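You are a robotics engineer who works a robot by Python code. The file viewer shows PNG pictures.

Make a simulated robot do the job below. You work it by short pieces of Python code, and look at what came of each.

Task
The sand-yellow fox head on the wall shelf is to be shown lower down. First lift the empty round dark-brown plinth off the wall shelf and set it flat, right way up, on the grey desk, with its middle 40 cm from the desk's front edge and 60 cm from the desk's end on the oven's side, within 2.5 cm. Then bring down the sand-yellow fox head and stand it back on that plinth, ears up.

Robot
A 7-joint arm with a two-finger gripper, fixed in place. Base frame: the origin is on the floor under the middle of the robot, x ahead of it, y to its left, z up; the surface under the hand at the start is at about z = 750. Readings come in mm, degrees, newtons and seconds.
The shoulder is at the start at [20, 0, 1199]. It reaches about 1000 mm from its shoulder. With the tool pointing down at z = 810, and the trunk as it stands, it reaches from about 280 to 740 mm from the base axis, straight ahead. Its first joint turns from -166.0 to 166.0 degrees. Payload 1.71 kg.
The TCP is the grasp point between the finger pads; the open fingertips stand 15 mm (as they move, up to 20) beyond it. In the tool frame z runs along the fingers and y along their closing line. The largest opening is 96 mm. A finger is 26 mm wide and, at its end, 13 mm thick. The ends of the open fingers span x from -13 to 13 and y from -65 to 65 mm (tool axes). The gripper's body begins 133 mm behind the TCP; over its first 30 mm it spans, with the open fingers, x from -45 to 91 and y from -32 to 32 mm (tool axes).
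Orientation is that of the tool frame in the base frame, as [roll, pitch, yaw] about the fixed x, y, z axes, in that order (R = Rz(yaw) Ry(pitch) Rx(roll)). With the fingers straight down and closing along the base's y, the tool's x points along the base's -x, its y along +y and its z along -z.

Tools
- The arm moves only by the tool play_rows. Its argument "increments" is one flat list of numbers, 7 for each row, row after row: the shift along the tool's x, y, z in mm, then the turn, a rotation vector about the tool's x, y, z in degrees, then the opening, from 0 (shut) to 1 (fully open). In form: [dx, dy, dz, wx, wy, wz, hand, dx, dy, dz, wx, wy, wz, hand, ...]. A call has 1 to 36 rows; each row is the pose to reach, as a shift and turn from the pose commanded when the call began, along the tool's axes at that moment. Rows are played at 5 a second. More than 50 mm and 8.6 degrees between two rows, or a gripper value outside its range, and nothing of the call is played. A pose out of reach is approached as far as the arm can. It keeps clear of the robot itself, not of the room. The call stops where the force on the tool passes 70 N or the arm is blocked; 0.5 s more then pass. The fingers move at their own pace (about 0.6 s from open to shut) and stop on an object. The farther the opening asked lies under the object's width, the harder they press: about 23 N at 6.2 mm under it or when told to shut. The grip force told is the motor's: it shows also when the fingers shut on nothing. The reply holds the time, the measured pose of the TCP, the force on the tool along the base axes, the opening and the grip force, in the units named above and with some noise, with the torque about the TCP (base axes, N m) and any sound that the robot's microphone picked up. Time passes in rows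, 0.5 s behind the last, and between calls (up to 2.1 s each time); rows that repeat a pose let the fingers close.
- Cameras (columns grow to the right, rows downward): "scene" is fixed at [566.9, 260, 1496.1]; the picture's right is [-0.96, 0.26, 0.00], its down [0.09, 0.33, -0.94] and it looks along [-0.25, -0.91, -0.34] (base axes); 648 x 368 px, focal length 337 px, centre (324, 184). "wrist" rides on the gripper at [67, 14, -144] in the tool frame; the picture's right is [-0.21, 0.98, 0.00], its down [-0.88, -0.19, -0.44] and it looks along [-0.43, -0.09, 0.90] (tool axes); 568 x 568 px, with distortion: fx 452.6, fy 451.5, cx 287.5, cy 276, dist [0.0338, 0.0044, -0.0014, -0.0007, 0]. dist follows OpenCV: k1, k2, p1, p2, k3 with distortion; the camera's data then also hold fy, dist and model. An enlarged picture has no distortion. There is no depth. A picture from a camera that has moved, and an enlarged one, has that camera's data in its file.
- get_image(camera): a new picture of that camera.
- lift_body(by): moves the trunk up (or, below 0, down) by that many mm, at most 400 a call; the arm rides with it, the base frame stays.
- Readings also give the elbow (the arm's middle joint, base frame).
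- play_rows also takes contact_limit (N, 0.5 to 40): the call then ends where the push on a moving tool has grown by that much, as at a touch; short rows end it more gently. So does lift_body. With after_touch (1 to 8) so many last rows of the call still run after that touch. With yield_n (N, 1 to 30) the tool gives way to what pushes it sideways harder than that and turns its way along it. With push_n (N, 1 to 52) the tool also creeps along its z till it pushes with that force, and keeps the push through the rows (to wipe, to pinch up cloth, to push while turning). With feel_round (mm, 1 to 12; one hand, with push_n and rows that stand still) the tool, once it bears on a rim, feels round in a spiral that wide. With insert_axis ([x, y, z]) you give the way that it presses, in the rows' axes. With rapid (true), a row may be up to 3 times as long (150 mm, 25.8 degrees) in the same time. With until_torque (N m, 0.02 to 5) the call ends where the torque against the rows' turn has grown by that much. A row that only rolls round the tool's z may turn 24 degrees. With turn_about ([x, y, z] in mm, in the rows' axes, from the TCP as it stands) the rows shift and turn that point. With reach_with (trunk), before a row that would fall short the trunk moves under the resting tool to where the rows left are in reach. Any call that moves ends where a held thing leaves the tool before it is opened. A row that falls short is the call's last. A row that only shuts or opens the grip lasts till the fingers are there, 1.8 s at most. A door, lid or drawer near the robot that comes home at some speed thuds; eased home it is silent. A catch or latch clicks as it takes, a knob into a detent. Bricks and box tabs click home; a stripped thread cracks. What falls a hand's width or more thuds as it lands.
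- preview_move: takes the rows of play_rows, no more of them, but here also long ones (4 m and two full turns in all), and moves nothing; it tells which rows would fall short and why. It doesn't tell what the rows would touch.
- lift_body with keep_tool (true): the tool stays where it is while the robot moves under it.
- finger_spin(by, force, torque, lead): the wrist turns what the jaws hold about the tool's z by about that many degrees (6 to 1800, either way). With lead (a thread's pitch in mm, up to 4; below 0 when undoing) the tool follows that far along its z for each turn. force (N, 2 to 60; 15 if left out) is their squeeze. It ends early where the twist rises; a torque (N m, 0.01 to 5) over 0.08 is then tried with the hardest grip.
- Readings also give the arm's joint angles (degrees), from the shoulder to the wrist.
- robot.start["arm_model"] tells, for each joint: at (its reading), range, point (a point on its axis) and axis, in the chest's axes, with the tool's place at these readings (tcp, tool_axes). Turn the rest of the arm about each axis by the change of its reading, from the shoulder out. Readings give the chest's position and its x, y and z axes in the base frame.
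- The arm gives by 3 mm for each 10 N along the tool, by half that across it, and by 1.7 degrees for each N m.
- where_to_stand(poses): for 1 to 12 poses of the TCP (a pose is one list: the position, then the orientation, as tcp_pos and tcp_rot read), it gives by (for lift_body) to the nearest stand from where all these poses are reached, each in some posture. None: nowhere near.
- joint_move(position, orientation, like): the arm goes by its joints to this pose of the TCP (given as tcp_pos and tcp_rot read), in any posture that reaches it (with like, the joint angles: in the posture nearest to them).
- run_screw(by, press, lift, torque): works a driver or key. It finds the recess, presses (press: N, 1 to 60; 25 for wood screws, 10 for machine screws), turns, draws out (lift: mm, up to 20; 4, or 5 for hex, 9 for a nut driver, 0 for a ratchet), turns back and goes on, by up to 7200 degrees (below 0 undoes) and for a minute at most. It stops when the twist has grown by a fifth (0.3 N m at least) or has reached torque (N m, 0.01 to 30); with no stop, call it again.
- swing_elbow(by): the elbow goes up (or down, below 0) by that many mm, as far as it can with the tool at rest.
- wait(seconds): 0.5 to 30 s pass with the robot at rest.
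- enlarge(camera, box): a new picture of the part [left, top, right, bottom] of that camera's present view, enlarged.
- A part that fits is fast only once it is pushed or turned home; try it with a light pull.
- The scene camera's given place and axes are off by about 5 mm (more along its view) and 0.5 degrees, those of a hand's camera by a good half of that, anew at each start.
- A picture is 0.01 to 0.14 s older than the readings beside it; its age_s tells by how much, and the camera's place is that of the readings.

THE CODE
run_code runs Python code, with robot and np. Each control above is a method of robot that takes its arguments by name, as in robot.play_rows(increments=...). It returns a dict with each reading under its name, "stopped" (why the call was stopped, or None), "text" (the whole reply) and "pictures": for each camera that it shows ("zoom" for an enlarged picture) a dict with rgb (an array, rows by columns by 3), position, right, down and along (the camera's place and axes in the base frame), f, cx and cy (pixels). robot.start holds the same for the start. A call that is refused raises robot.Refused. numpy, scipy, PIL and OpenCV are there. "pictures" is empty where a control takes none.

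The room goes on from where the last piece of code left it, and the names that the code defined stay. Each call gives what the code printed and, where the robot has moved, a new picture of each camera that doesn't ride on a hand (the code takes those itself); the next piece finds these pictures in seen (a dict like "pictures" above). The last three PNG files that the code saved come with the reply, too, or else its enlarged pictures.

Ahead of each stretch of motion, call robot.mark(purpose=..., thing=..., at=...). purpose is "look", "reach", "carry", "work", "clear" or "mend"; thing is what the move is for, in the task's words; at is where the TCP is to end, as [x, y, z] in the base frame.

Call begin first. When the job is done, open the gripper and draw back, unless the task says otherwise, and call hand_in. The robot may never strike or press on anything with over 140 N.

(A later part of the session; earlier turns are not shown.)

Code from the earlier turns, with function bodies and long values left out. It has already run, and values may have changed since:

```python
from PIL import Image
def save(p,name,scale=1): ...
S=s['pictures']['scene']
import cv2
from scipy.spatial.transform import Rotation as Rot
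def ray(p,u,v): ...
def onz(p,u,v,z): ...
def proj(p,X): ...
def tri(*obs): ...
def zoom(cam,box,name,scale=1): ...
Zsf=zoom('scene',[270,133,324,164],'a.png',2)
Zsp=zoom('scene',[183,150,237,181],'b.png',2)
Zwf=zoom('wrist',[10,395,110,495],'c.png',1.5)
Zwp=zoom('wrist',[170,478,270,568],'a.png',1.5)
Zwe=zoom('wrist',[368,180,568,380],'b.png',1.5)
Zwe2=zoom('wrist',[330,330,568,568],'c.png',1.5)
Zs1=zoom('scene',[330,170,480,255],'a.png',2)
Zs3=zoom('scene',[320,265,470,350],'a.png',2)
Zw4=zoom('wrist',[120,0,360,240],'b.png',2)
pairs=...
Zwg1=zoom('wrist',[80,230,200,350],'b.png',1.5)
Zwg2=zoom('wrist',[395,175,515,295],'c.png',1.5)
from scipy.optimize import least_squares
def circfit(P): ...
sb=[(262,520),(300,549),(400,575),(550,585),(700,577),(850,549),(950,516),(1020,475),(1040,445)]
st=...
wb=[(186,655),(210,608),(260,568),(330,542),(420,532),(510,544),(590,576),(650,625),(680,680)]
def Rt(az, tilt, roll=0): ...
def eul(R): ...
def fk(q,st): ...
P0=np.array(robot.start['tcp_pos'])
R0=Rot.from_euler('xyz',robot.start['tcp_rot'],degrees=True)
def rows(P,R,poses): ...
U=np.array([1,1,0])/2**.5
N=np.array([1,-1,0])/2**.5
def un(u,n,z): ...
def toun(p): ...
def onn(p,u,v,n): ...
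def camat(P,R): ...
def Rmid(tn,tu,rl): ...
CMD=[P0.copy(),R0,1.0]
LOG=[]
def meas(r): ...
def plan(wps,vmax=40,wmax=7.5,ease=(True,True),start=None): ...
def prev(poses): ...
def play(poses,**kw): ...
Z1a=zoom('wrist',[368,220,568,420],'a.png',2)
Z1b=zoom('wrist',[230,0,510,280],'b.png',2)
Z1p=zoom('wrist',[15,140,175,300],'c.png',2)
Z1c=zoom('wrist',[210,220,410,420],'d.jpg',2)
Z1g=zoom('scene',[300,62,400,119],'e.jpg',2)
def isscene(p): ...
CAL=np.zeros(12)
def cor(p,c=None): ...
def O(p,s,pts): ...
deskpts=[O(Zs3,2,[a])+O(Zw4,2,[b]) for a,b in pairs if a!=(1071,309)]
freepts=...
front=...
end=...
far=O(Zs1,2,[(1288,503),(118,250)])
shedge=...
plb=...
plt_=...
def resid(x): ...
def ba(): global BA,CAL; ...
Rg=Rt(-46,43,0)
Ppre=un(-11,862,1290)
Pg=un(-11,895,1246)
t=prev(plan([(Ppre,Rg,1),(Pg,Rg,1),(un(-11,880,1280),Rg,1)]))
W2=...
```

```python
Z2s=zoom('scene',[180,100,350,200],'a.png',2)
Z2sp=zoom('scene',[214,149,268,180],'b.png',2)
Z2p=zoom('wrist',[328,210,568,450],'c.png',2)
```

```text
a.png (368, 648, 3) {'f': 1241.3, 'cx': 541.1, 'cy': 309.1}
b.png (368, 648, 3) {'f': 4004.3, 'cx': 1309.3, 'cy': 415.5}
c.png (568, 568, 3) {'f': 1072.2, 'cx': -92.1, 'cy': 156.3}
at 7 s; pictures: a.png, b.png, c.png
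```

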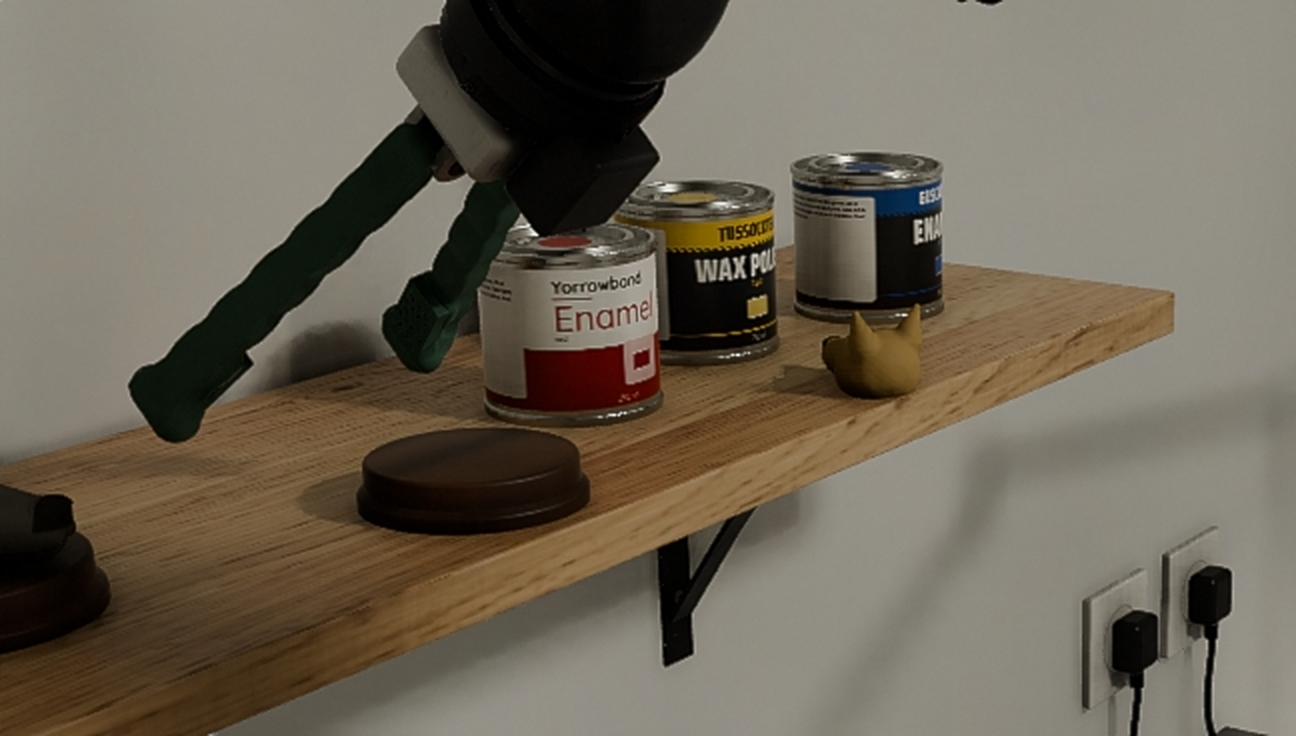

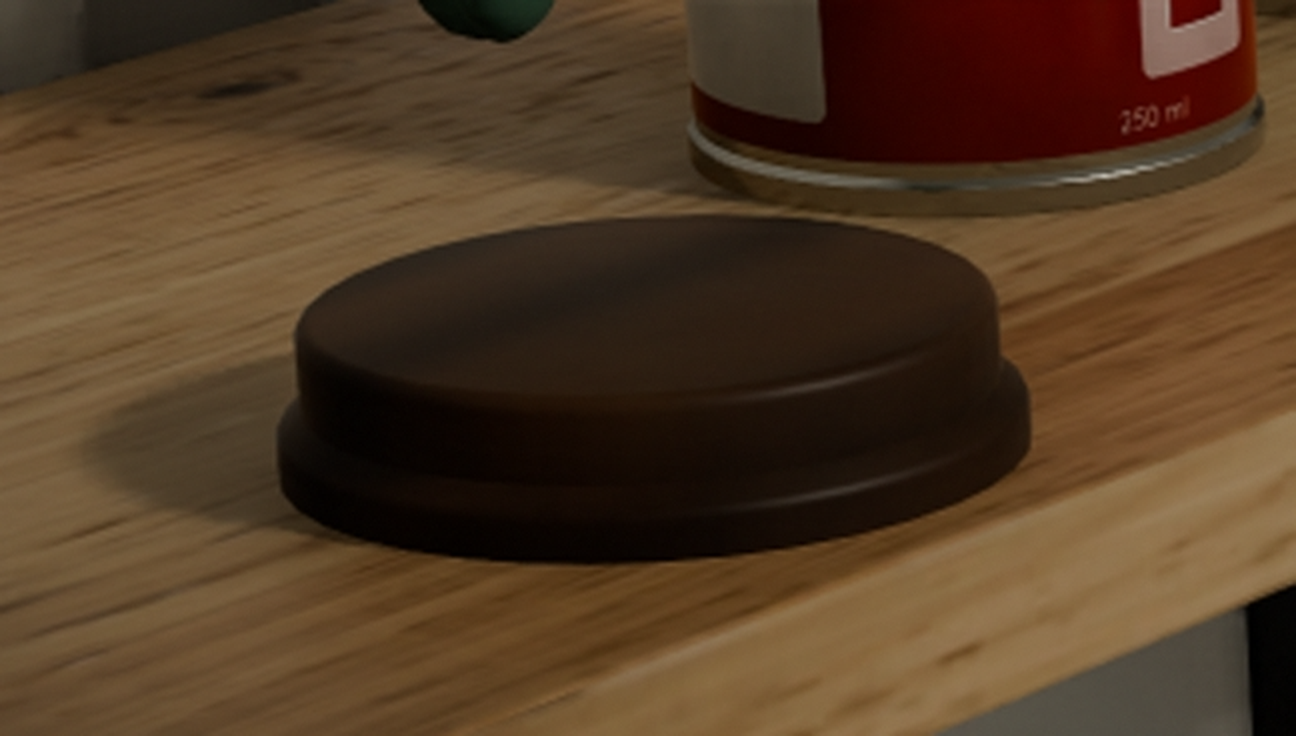

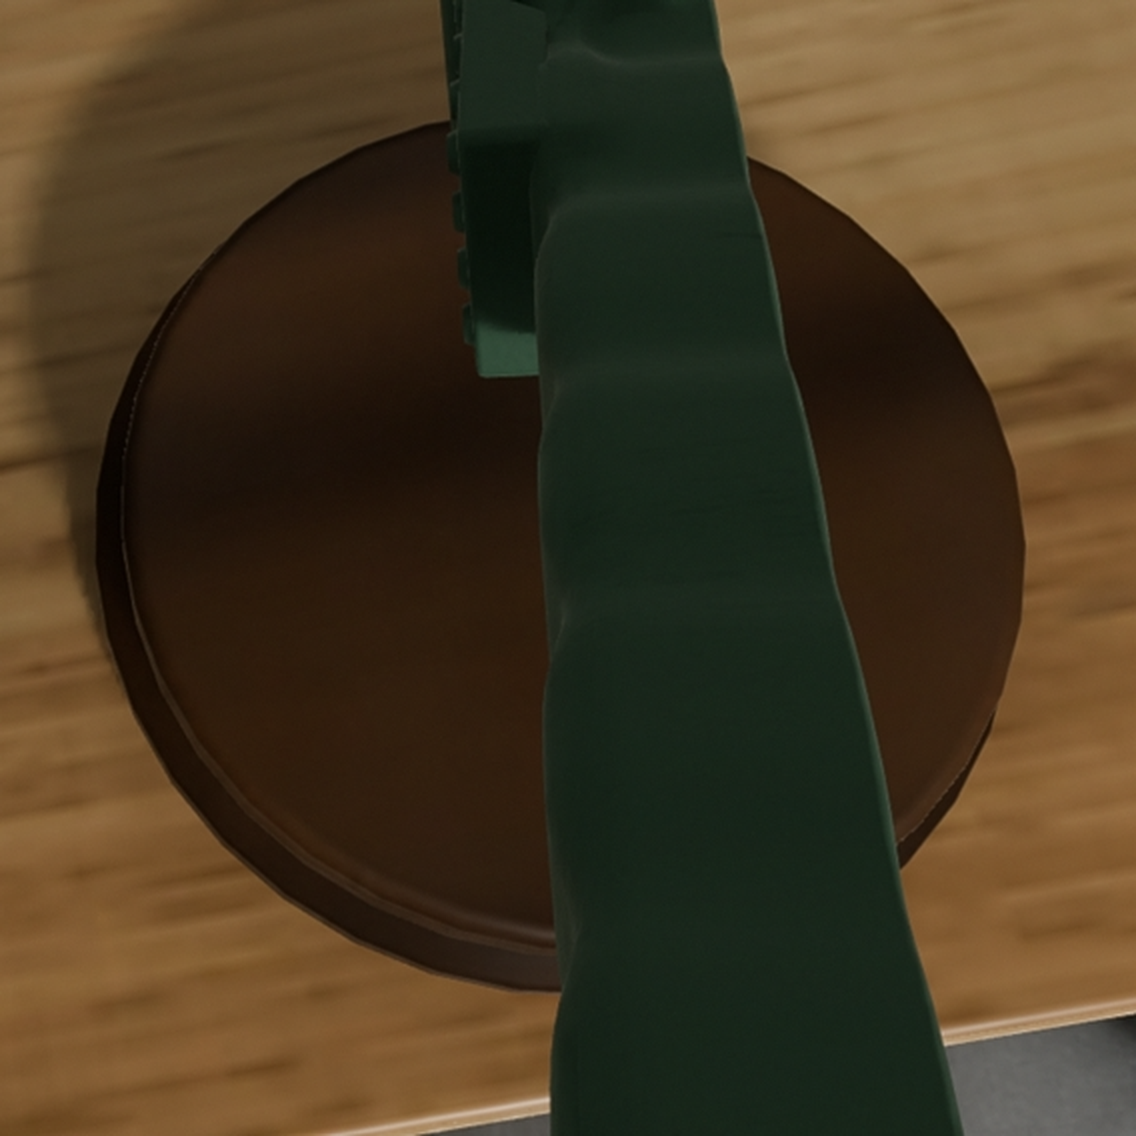

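```python
plb2=O(Z2sp,2,[(285,490),(330,523),(420,549),(600,563),(750,555),(880,530),(970,498),(1025,458)])
plt2=O(Z2sp,2,[(297,335),(330,297),(420,256),(550,227),(700,215),(850,222),(950,250),(995,290)])+O(Z2p,2,[(225,240),(290,188),(360,148),(440,123),(770,165),(850,218),(907,268),(955,330),(992,398),(1015,470),(1025,548),(1020,625)])
plf2=O(Z2p,2,[(140,352),(98,490),(97,565),(108,640),(133,713),(170,780),(222,843),(283,897),(356,940),(436,973),(520,990)])
freepts.append(O(Z2sp,2,[(238,90)])+O(W2,2,[(1063,30)]))
shedge+=O(Z2p,2,[(400,1127),(548,1104),(945,1036),(1135,1003)])
P2,R2=meas(LOG[-1])
resid0=resid
def resid(x):
    r=list(resid0(x));c=x[:12];zd,zs,th,nf,ue,uf,ns,pu,pn,rb,rt,h,pu2,pn2=x[12:26]
    C=un(pu2,pn2,0)[:2]
    for L,z,rad in((plb2,zs,rb),(plt2,zs+h,rt),(plf2,zs+7,rb)):
        for o in L:
            q=cor(o[0],c);X=onz(q,o[1],o[2],z);d=X-q['position'];Ln=np.linalg.norm(d)
            r.append((np.linalg.norm(X[:2]-C)-rad)/max(.3,Ln*.001*(Ln/abs(d[2]))**.5)/1.5)
    return np.array(r)
def ba():
    global CAL,BA
    BA=least_squares(resid,np.r_[np.zeros(12),750,1222,0,277,482,-1030,790,-8,897,42,39,18,-80,845],loss='soft_l1')
    CAL=BA.x[:12];sd=np.sqrt(np.diag(np.linalg.inv(BA.jac.T@BA.jac)))
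    print('cal',CAL.round(2).tolist(),'rms',np.sqrt((BA.fun**2).mean()),[(i,round(v,1)) for i,v in enumerate(BA.fun) if abs(v)>2.5])
    for n,v,s in zip('zd zs th nf ue uf ns pu pn rb rt h pu2 pn2'.split(),BA.x[12:],sd[12:]): print(n,round(v,1),'+-',round(s,1))
ba()
zs=BA.x[13]
print('uncal wrist',circfit([toun(onz(o[0],o[1],o[2],zs+17)) for o in plt2[8:]]))
print('red can',circfit([toun(onz(cor(Z2sp),u/2,v/2,zs)) for u,v in[(692,165),(760,203),(900,215),(1050,212),(1180,190),(1262,140)]]))
# pad corners in the tool frame (near upper corners), assuming tool z=-21
for nm,o in (('L',O(Zwg1,1.5,[(553,428)])[0]),('R',O(Zwg2,1.5,[(210,465)])[0]),('L2',O(Zwg1,1.5,[(678,741)])[0]),('R2',O(Zwg2,1.5,[(238,808)])[0])):
    for q in (o[0],cor(o[0])):
        oo,d=ray(q,o[1],o[2]);oo=R0.inv().apply(oo-P0);d=R0.inv().apply(d);print(nm,oo+d*(-21-oo[2])/d[2],end=' ')
    print()
```

```text
cal [0.15, 0.26, -0.37, -0.02, -0.12, -1.75, -0.16, -0.42, 0.03, -1.42, 2.25, -0.43] rms 0.5544726848607798 [(36, np.float64(7.0))]
zd 745.6 +- 3.3
zs 1227.0 +- 1.9
th -0.0 +- 0.2
nf 283.4 +- 1.2
ue 481.3 +- 3.0
uf -1072.2 +- 5.6
ns 792.4 +- 1.0
pu -11.4 +- 1.2
pn 902.1 +- 1.6
rb 41.5 +- 0.4
rt 38.6 +- 0.4
h 17.3 +- 0.5
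pu2 -66.2 +- 0.9
pn2 841.3 +- 1.3
uncal wrist (array([-70. , 844. ,  38.6]), np.float64(0.21))
red can (array([-190.6,  901.3,   36.9]), np.float64(1.1))
L [  9.2 -38.5 -21. ] L [  6.8 -42.1 -21. ] 
R [  8.9  43.5 -21. ] R [  6.6  41.  -21. ] 
L2 [ -7.7 -38.3 -21. ] L2 [-10.2 -41.9 -21. ] 
R2 [ -7.6  43.5 -21. ] R2 [-10.1  40.9 -21. ]
at 7 s; pictures: none, as the robot has not moved
```

```python
CMD[:]=[P2,R2,1.0]
def hdir(az): return np.array([np.cos(np.radians(az)),np.sin(np.radians(az)),0])
PL=un(-66.6,841.5,1227);azg=-53;Rg=Rt(azg,47,0)
Pg=PL-6*hdir(azg)+[0,0,20];Pa=Pg-5*hdir(azg)+[0,0,28]
TG=un(481.3-600,283.4+400,746);Rd=Rt(-58,47,0)
p1=plan([(Pa+[0,0,9]+un(8,4,0),Rg,1),(Pa,Rg,1)],vmax=25)
t=prev(p1+plan([(Pg,Rg,1),(Pg+un(0,-10,30),Rg,1),(un(-95,700,1265),Rt(-56,47),1),(un(-112,675,1150),Rd,1),(TG-6*hdir(-58)+[0,0,20],Rd,1)],start=p1[-1]))
if 'every row' in t:
    robot.mark(purpose='reach',thing='empty round dark-brown plinth',at=[float(v) for v in Pg])
    r=play(p1)
    W3=robot.get_image(camera='wrist')['pictures']['wrist']
    def ring(C,rad,n=48): a=np.linspace(0,2*np.pi,n,endpoint=False);return C+rad*np.stack([np.cos(a),np.sin(a),0*a],1)
    def overlay(p,sets,name,s=2):
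        im=np.array(Image.fromarray(p['rgb']).resize((p['rgb'].shape[1]*s,p['rgb'].shape[0]*s),Image.LANCZOS))
        for X,col in zip(sets,[(0,255,255),(255,0,255),(255,255,0),(255,0,0)]):
            for u,v in proj(cor(p),X): cv2.circle(im,(int((u+.5)*s),int((v+.5)*s)),2,col,-1)
        Image.fromarray(im).save(name)
    overlay(W3,[ring(PL+[0,0,17.3],38.6)],'w.png')
    Z3s=zoom('scene',[200,130,290,181],'a.png',2)
```

```text
25 rows: every row is in reach
t: 8.4
tcp_pos: [540.6, -633.0, 1276.9]
tcp_rot: [179.6, -43.2, -52.8]
ft_force: [-0.2, -0.3, -0.9]
wrist_torque: [0.04, -0.04, 0.0]
finger_gap: 96.0
grip_force: 0.1
joint angles: [60.8, 41.3, 19.4, 58.1, -21.8, 39.4, -166.4]
elbow: [175.0, -248.7, 1478.5]
joints allow a turn about the tool's z of: [360.0, -10.0]
trunk travel left (down, up): [-279.0, 107.0]
chest position: [19.9, -0.4, 1199.1]
chest axes: [[0.9999, 0.0001, -0.0164], [-0.0001, 1.0, 0.0002], [0.0164, -0.0002, 0.9999]]
un [ -65.3  829.9 1276.9] err [-0.7  0.3  1.9] [-0.3  0.2 -0.1]
a.png (368, 648, 3) {'f': 2428.7, 'cx': 892.8, 'cy': 389.2}
at 8 s; pictures: scene, w.png, a.png
```

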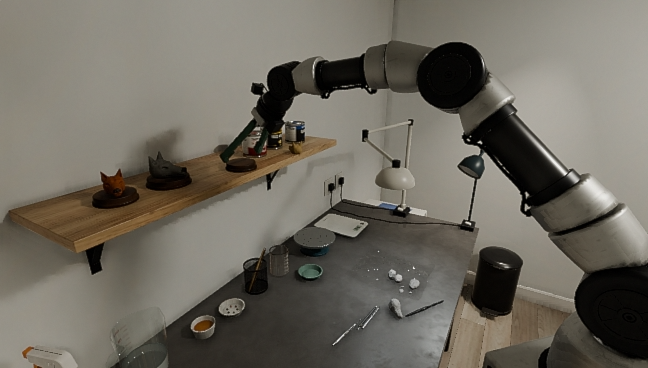

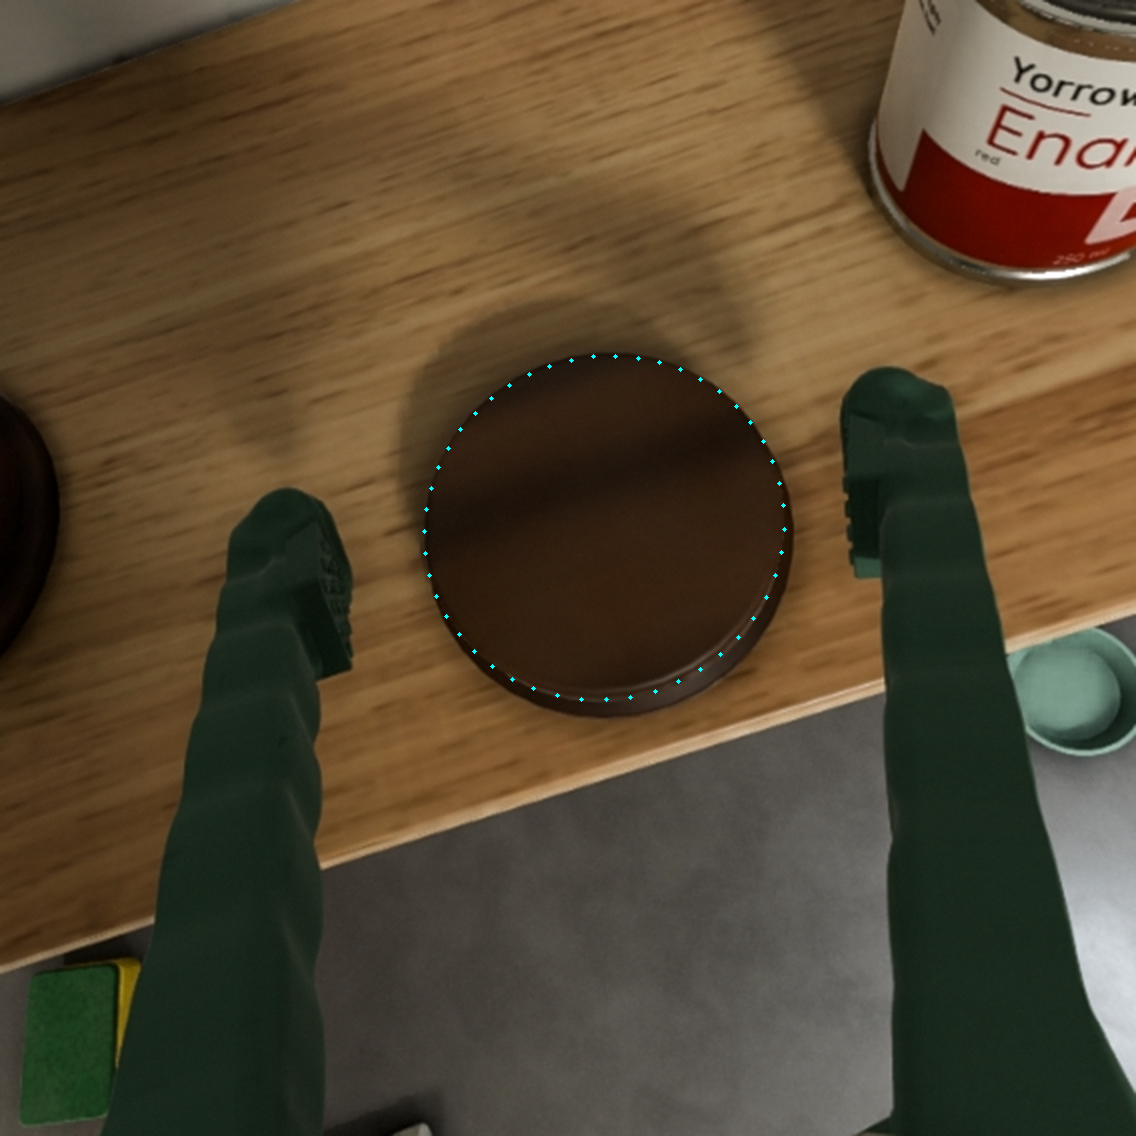

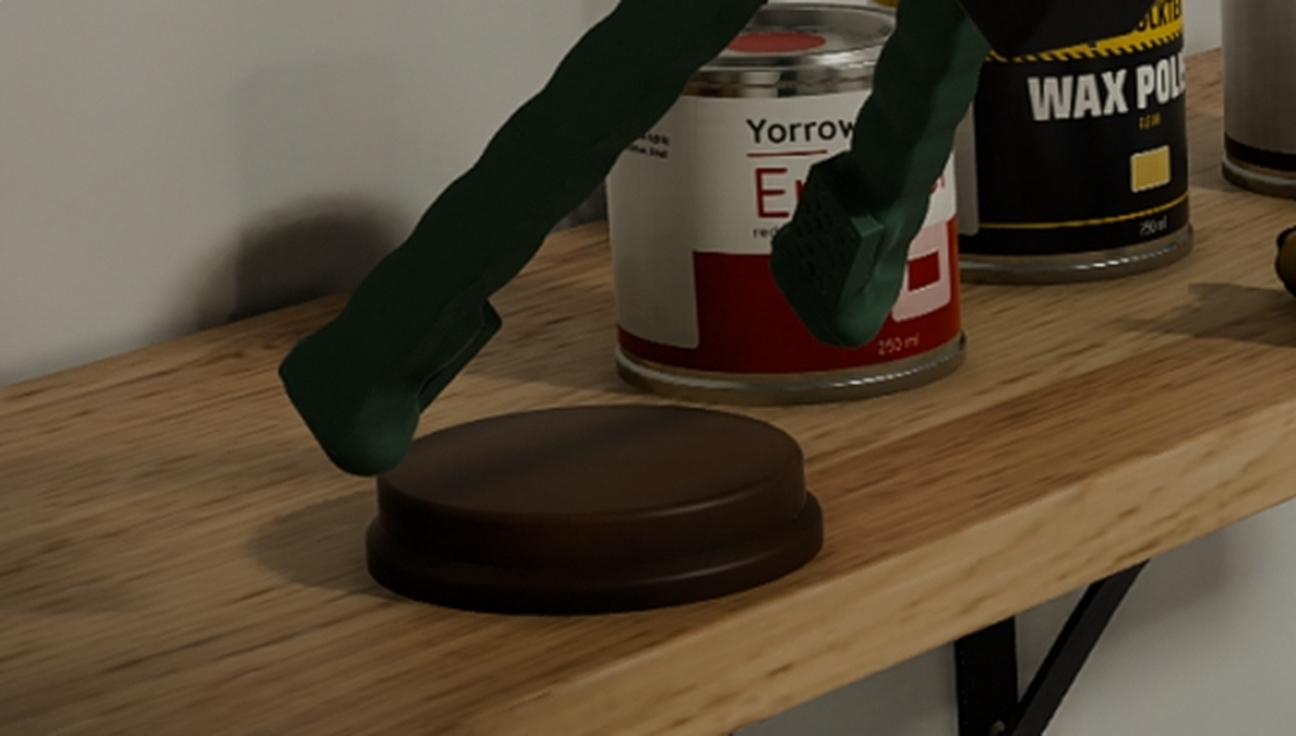

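```python
CMD[0]=meas(LOG[-1])[0]
Pg=PL-6*hdir(azg)+[0,0,19]
r=play(plan([(Pg,Rg,1)],vmax=9),contact_limit=4)
W4=robot.get_image(camera='wrist')['pictures']['wrist'];overlay(W4,[ring(PL+[0,0,17.3],38.6)],'w.png')
Z4s=zoom('scene',[210,143,275,180],'a.png',2)
```

```text
t: 10.6
tcp_pos: [544.5, -636.4, 1246.2]
tcp_rot: [179.7, -43.3, -52.9]
ft_force: [0.3, -0.3, 1.5]
wrist_torque: [0.06, -0.03, -0.02]
finger_gap: 95.5
grip_force: 0.0
joint angles: [60.5, 42.5, 18.5, 60.8, -22.7, 35.3, -164.8]
elbow: [177.8, -253.8, 1469.6]
joints allow a turn about the tool's z of: [360.0, -20.0]
trunk travel left (down, up): [-279.0, 107.0]
chest position: [19.9, -0.3, 1199.1]
chest axes: [[0.9999, 0.0001, -0.0164], [-0.0001, 1.0, 0.0], [0.0164, 0.0, 0.9999]]
stopped in row 6: the force on the tool changed by as much as was asked; the commanded pose now lies on the row's line, as far along as the tool got
un [ -65.   835.  1246.2] err [0.2 0.9 0.2] [-0.2  0.3 -0.1]
a.png (368, 648, 3) {'f': 3355.0, 'cx': 1134.6, 'cy': 407.8}
at 11 s; pictures: scene, w.png, a.png
```

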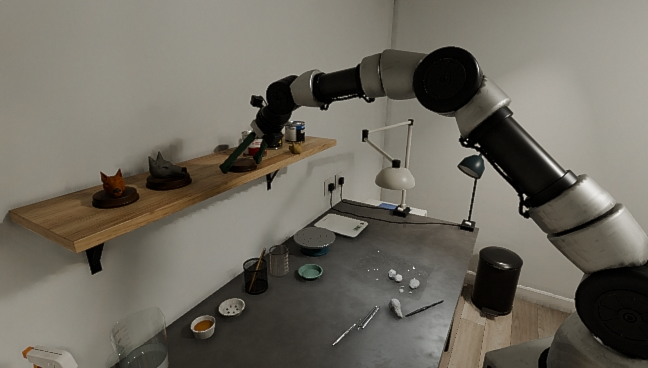

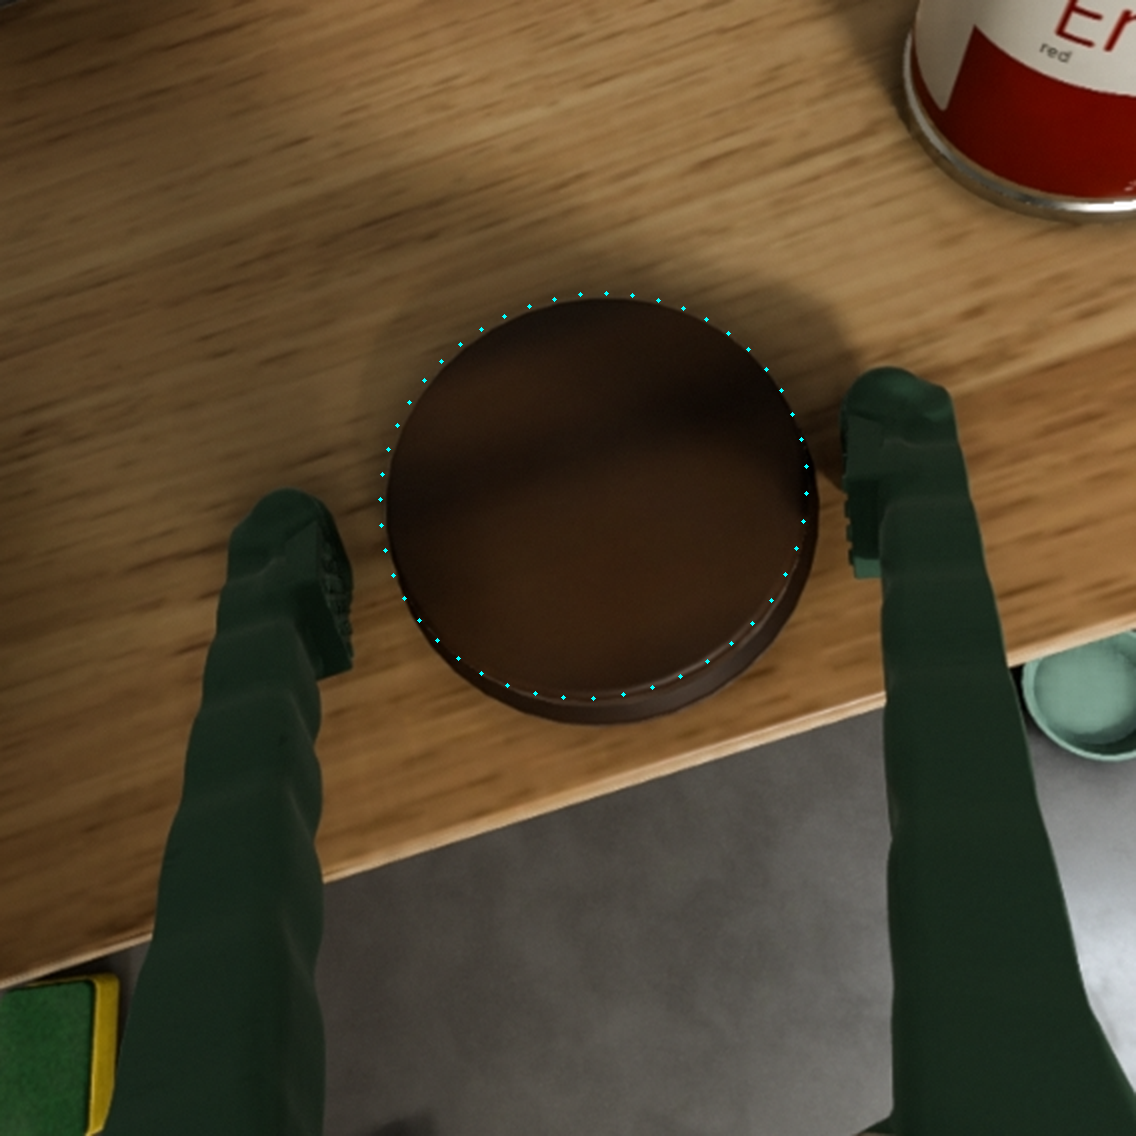

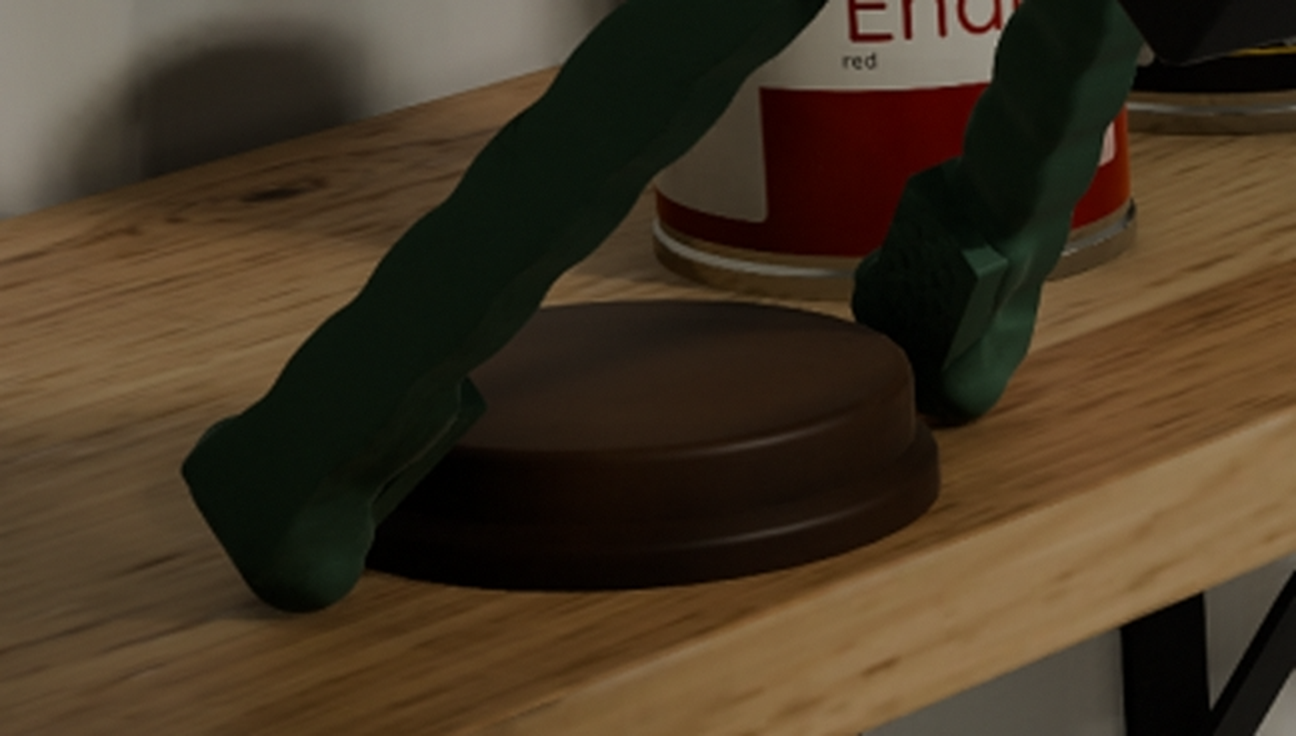

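```python
Pc=CMD[0]+[0,0,2.0];Rc_=CMD[1]
r=play([(Pc,Rc_,.9),(Pc,Rc_,.66),(Pc,Rc_,.66)])
W5=robot.get_image(camera='wrist')['pictures']['wrist'];overlay(W5,[ring(PL+[0,0,17.3],38.6)],'w.png')
Z5s=zoom('scene',[210,143,275,180],'a.png',2)
```

```text
t: 11.5
tcp_pos: [544.5, -637.4, 1249.1]
tcp_rot: [-179.8, -42.9, -53.2]
ft_force: [0.0, -0.4, -0.8]
mean force: [0.11, 0.11, -0.16]
wrist_torque: [0.0, -0.02, 0.01]
finger_gap: 79.6
grip_force: 22.8
joint angles: [60.5, 42.9, 18.9, 59.6, -22.4, 36.6, -165.2]
elbow: [179.4, -254.7, 1470.7]
joints allow a turn about the tool's z of: [360.0, -20.0]
trunk travel left (down, up): [-279.0, 107.0]
chest position: [20.2, -0.4, 1199.1]
chest axes: [[0.9999, 0.0001, -0.0167], [-0.0001, 1.0, 0.0002], [0.0167, -0.0002, 0.9999]]
un [ -65.7  835.7 1249.1] err [ 0.  -1.   0.9] [ 0.3 -0.4  0.2]
a.png (368, 648, 3) {'f': 3355.0, 'cx': 1134.6, 'cy': 407.8}
at 12 s; pictures: scene, w.png, a.png
```

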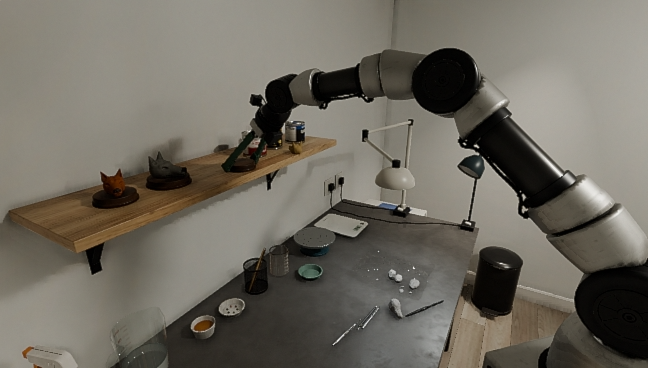

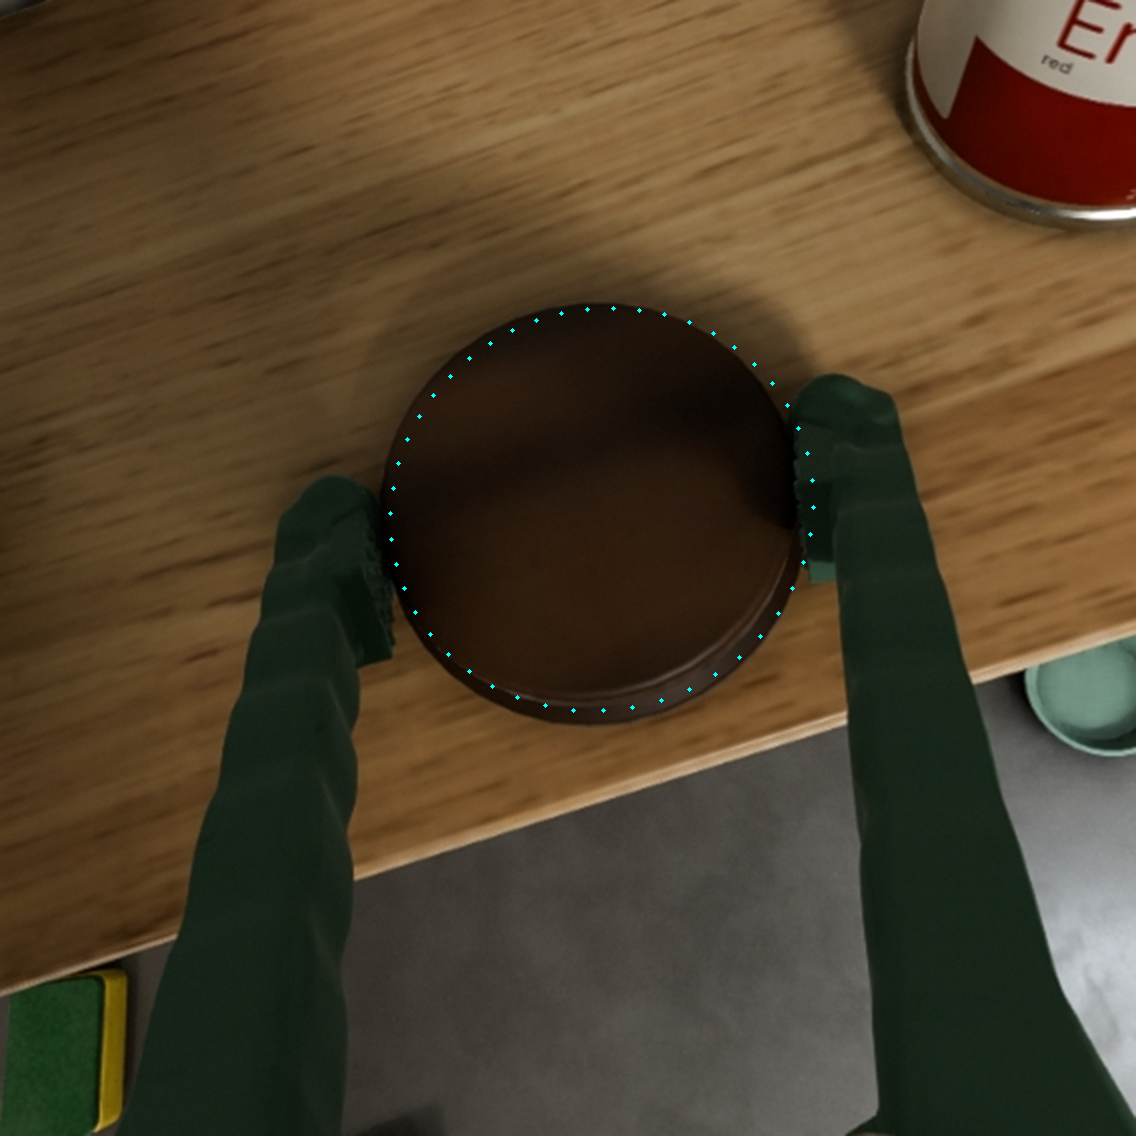

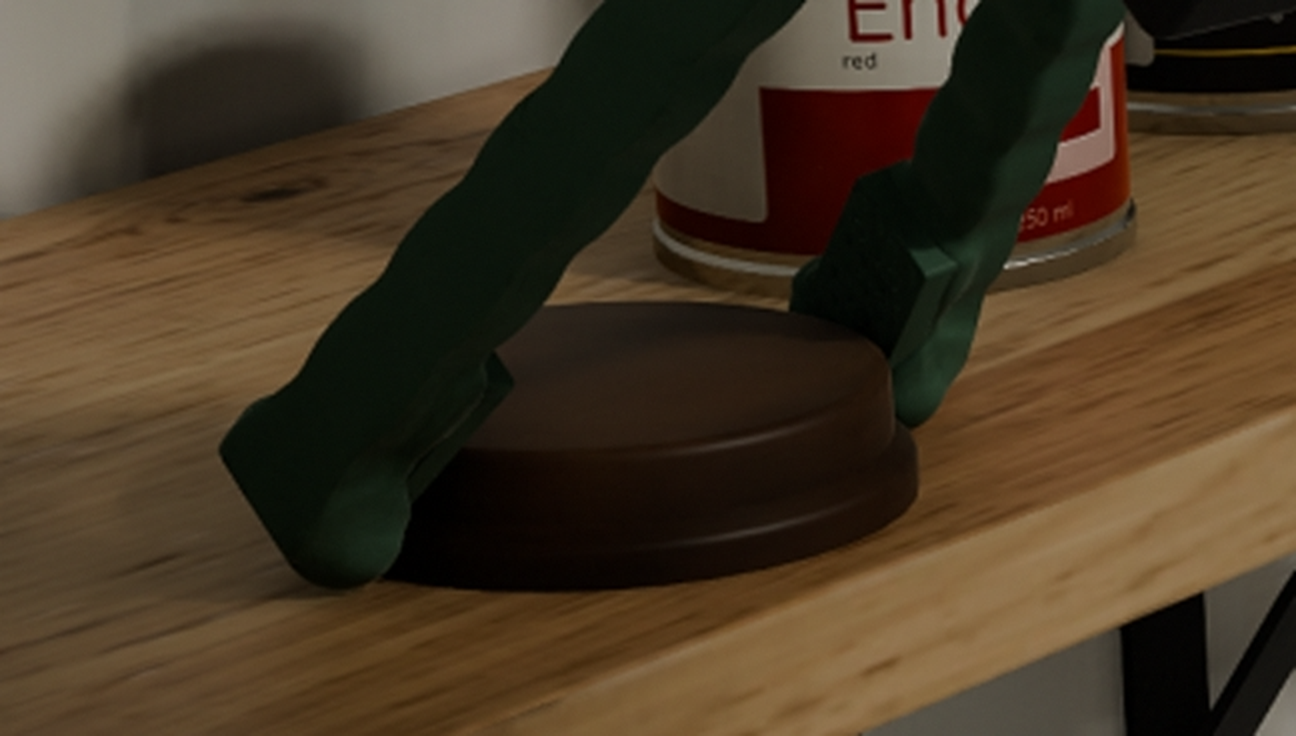

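```python
Pgr,Rgr=meas(LOG[-1]);G=.66
Pd=TG-6*hdir(-58)+[0,0,22]
robot.mark(purpose='carry',thing='empty round dark-brown plinth',at=[float(v) for v in Pd])
r=play(plan([(CMD[0]+un(0,-4,24),Rg,G)],vmax=12))
W6=robot.get_image(camera='wrist')['pictures']['wrist'];save(W6,'w.png',2)
Z6s=zoom('scene',[210,138,275,175],'a.png',2)
```

```text
t: 12.6
tcp_pos: [541.9, -633.5, 1273.5]
tcp_rot: [-179.9, -42.9, -53.2]
ft_force: [-0.3, 0.3, 0.4]
wrist_torque: [-0.03, 0.01, -0.01]
finger_gap: 79.6
grip_force: 23.0
joint angles: [61.0, 41.7, 19.7, 57.7, -21.7, 39.6, -166.3]
elbow: [175.9, -249.3, 1474.6]
joints allow a turn about the tool's z of: [360.0, -10.0]
trunk travel left (down, up): [-279.0, 107.0]
chest position: [20.1, -0.3, 1199.1]
chest axes: [[0.9999, 0.0001, -0.0166], [-0.0001, 1.0, 0.0], [0.0166, 0.0, 0.9999]]
un [ -64.8  831.1 1273.5] err [0.2 0.1 1.3] [-0.  -0.1  0.1]
a.png (368, 648, 3) {'f': 3355.0, 'cx': 1134.6, 'cy': 457.5}
at 13 s; pictures: scene, w.png, a.png
```

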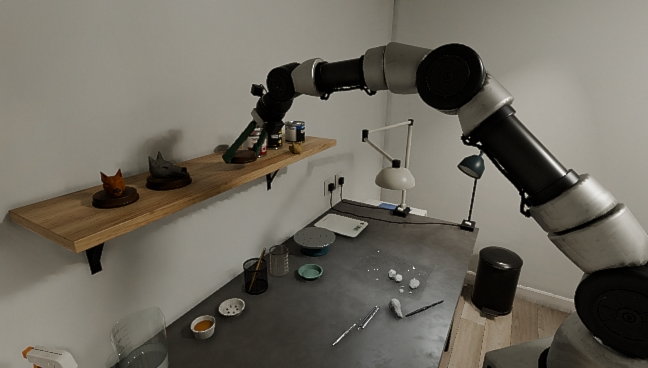

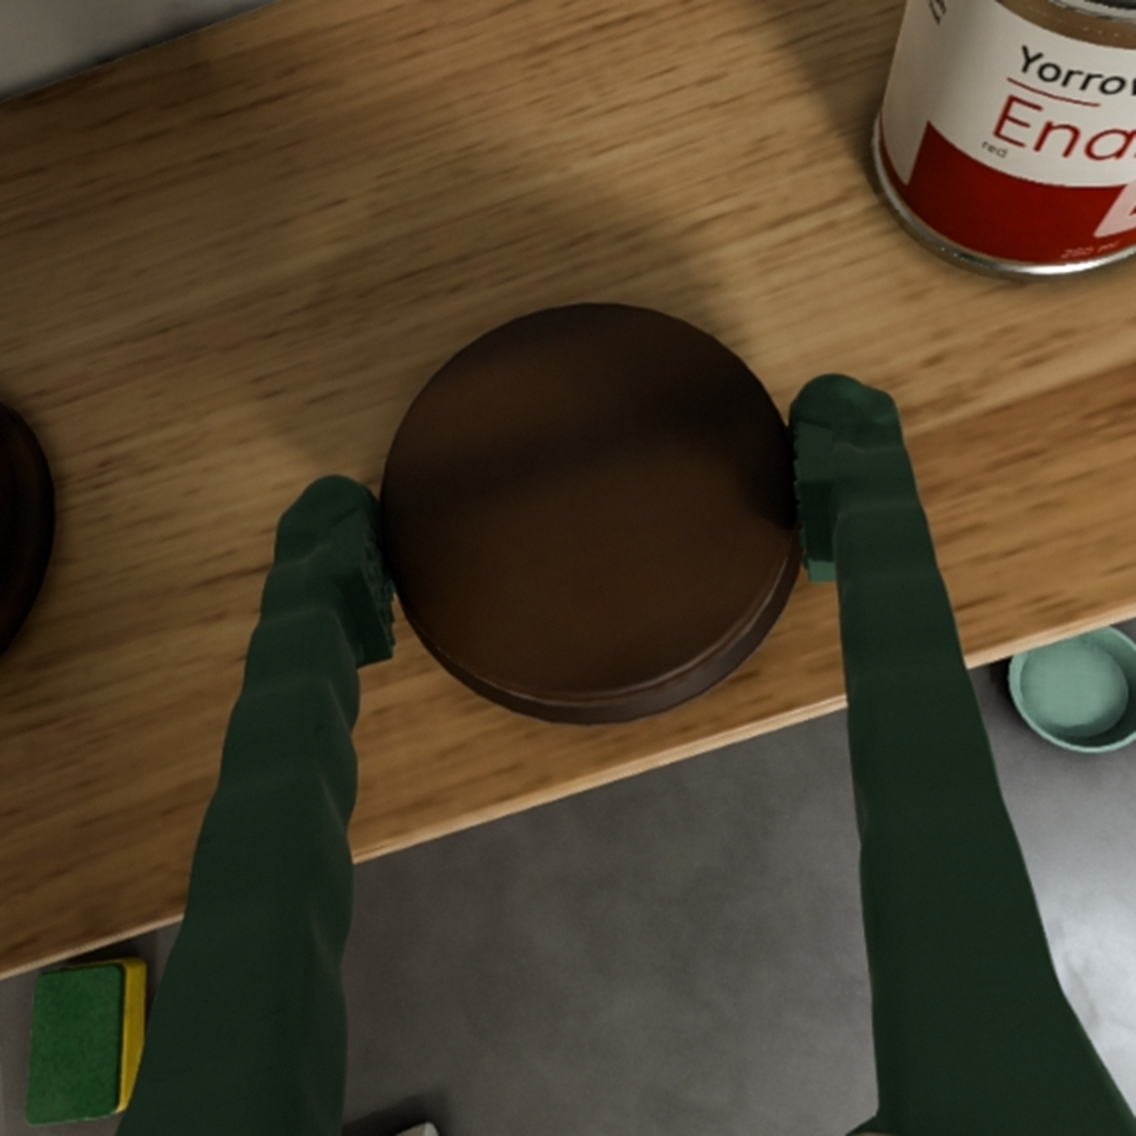

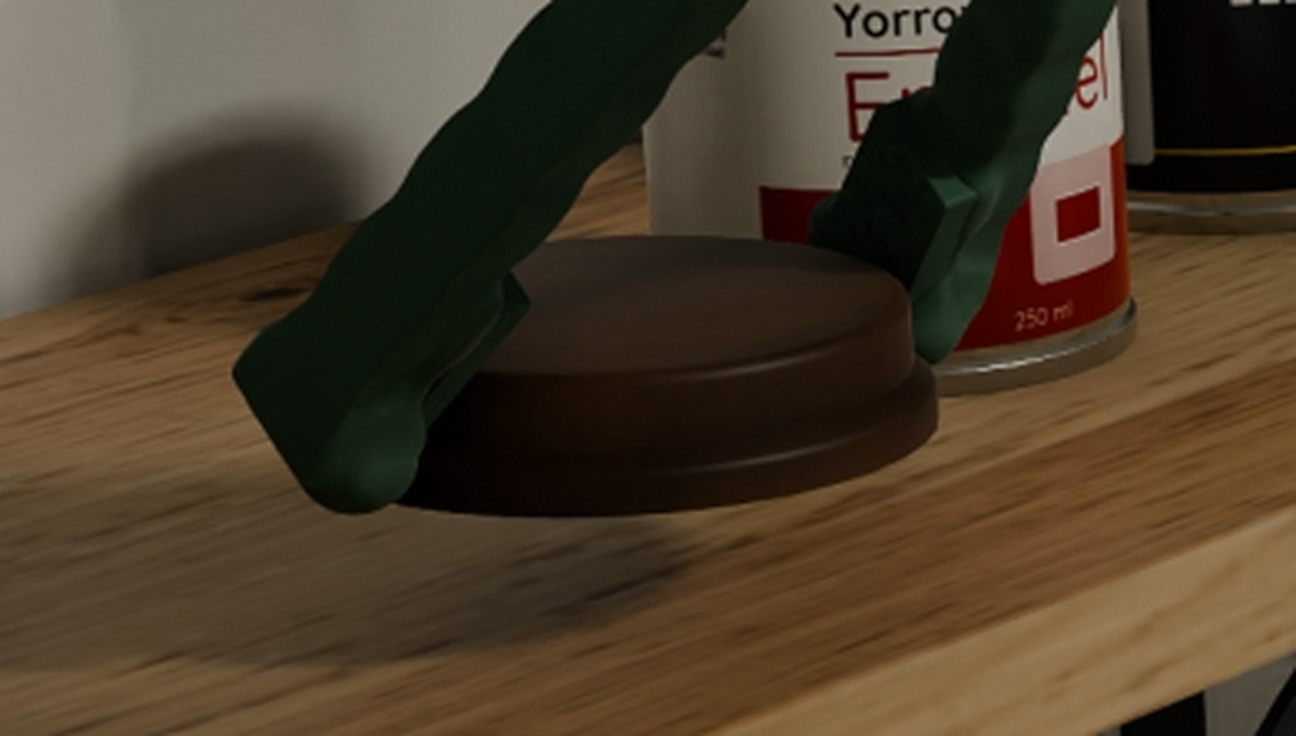

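```python
azd=-62;Rd=Rt(azd,47,0);Pd=TG-7*hdir(azd)+[0,0,22]
pp=plan([(un(-72,770,1278),Rt(-56,47),G),(un(-86,705,1255),Rt(-59,47),G),(un(-100,682,1160),Rd,G),(Pd+[0,0,35],Rd,G)],vmax=32)
t=prev(pp+[(Pd-[0,0,8],Rd,G)])
if 'every row' in t:
    robot.mark(purpose='carry',thing='empty round dark-brown plinth',at=[float(v) for v in Pd])
    r=play(pp)
    W7=robot.get_image(camera='wrist')['pictures']['wrist'];overlay(W7,[ring(TG,41.5)],'w.png')
    Z7s=zoom('scene',[245,280,395,365],'a.png',2)
```

```text
22 rows: every row is in reach
t: 17.4
tcp_pos: [395.5, -558.1, 803.3]
tcp_rot: [-179.9, -42.6, -61.9]
ft_force: [0.4, 0.2, -0.8]
wrist_torque: [0.04, 0.0, 0.02]
finger_gap: 79.6
grip_force: 23.0
joint angles: [35.1, 71.8, -27.2, 101.4, -14.9, -33.3, -136.8]
elbow: [332.2, -241.6, 1292.7]
joints allow a turn about the tool's z of: [360.0, -120.0]
trunk travel left (down, up): [-279.0, 107.0]
chest position: [20.1, -0.2, 1199.2]
chest axes: [[0.9999, 0.0, -0.0166], [0.0, 1.0, 0.0], [0.0166, 0.0, 0.9999]]
un [-115.   674.3  803.3] err [-0.5  2.9  0.3] [ 0.2 -0.4 -0.1]
a.png (368, 648, 3) {'f': 1457.2, 'cx': 341.3, 'cy': -414.3}
at 17 s; pictures: scene, w.png, a.png
```

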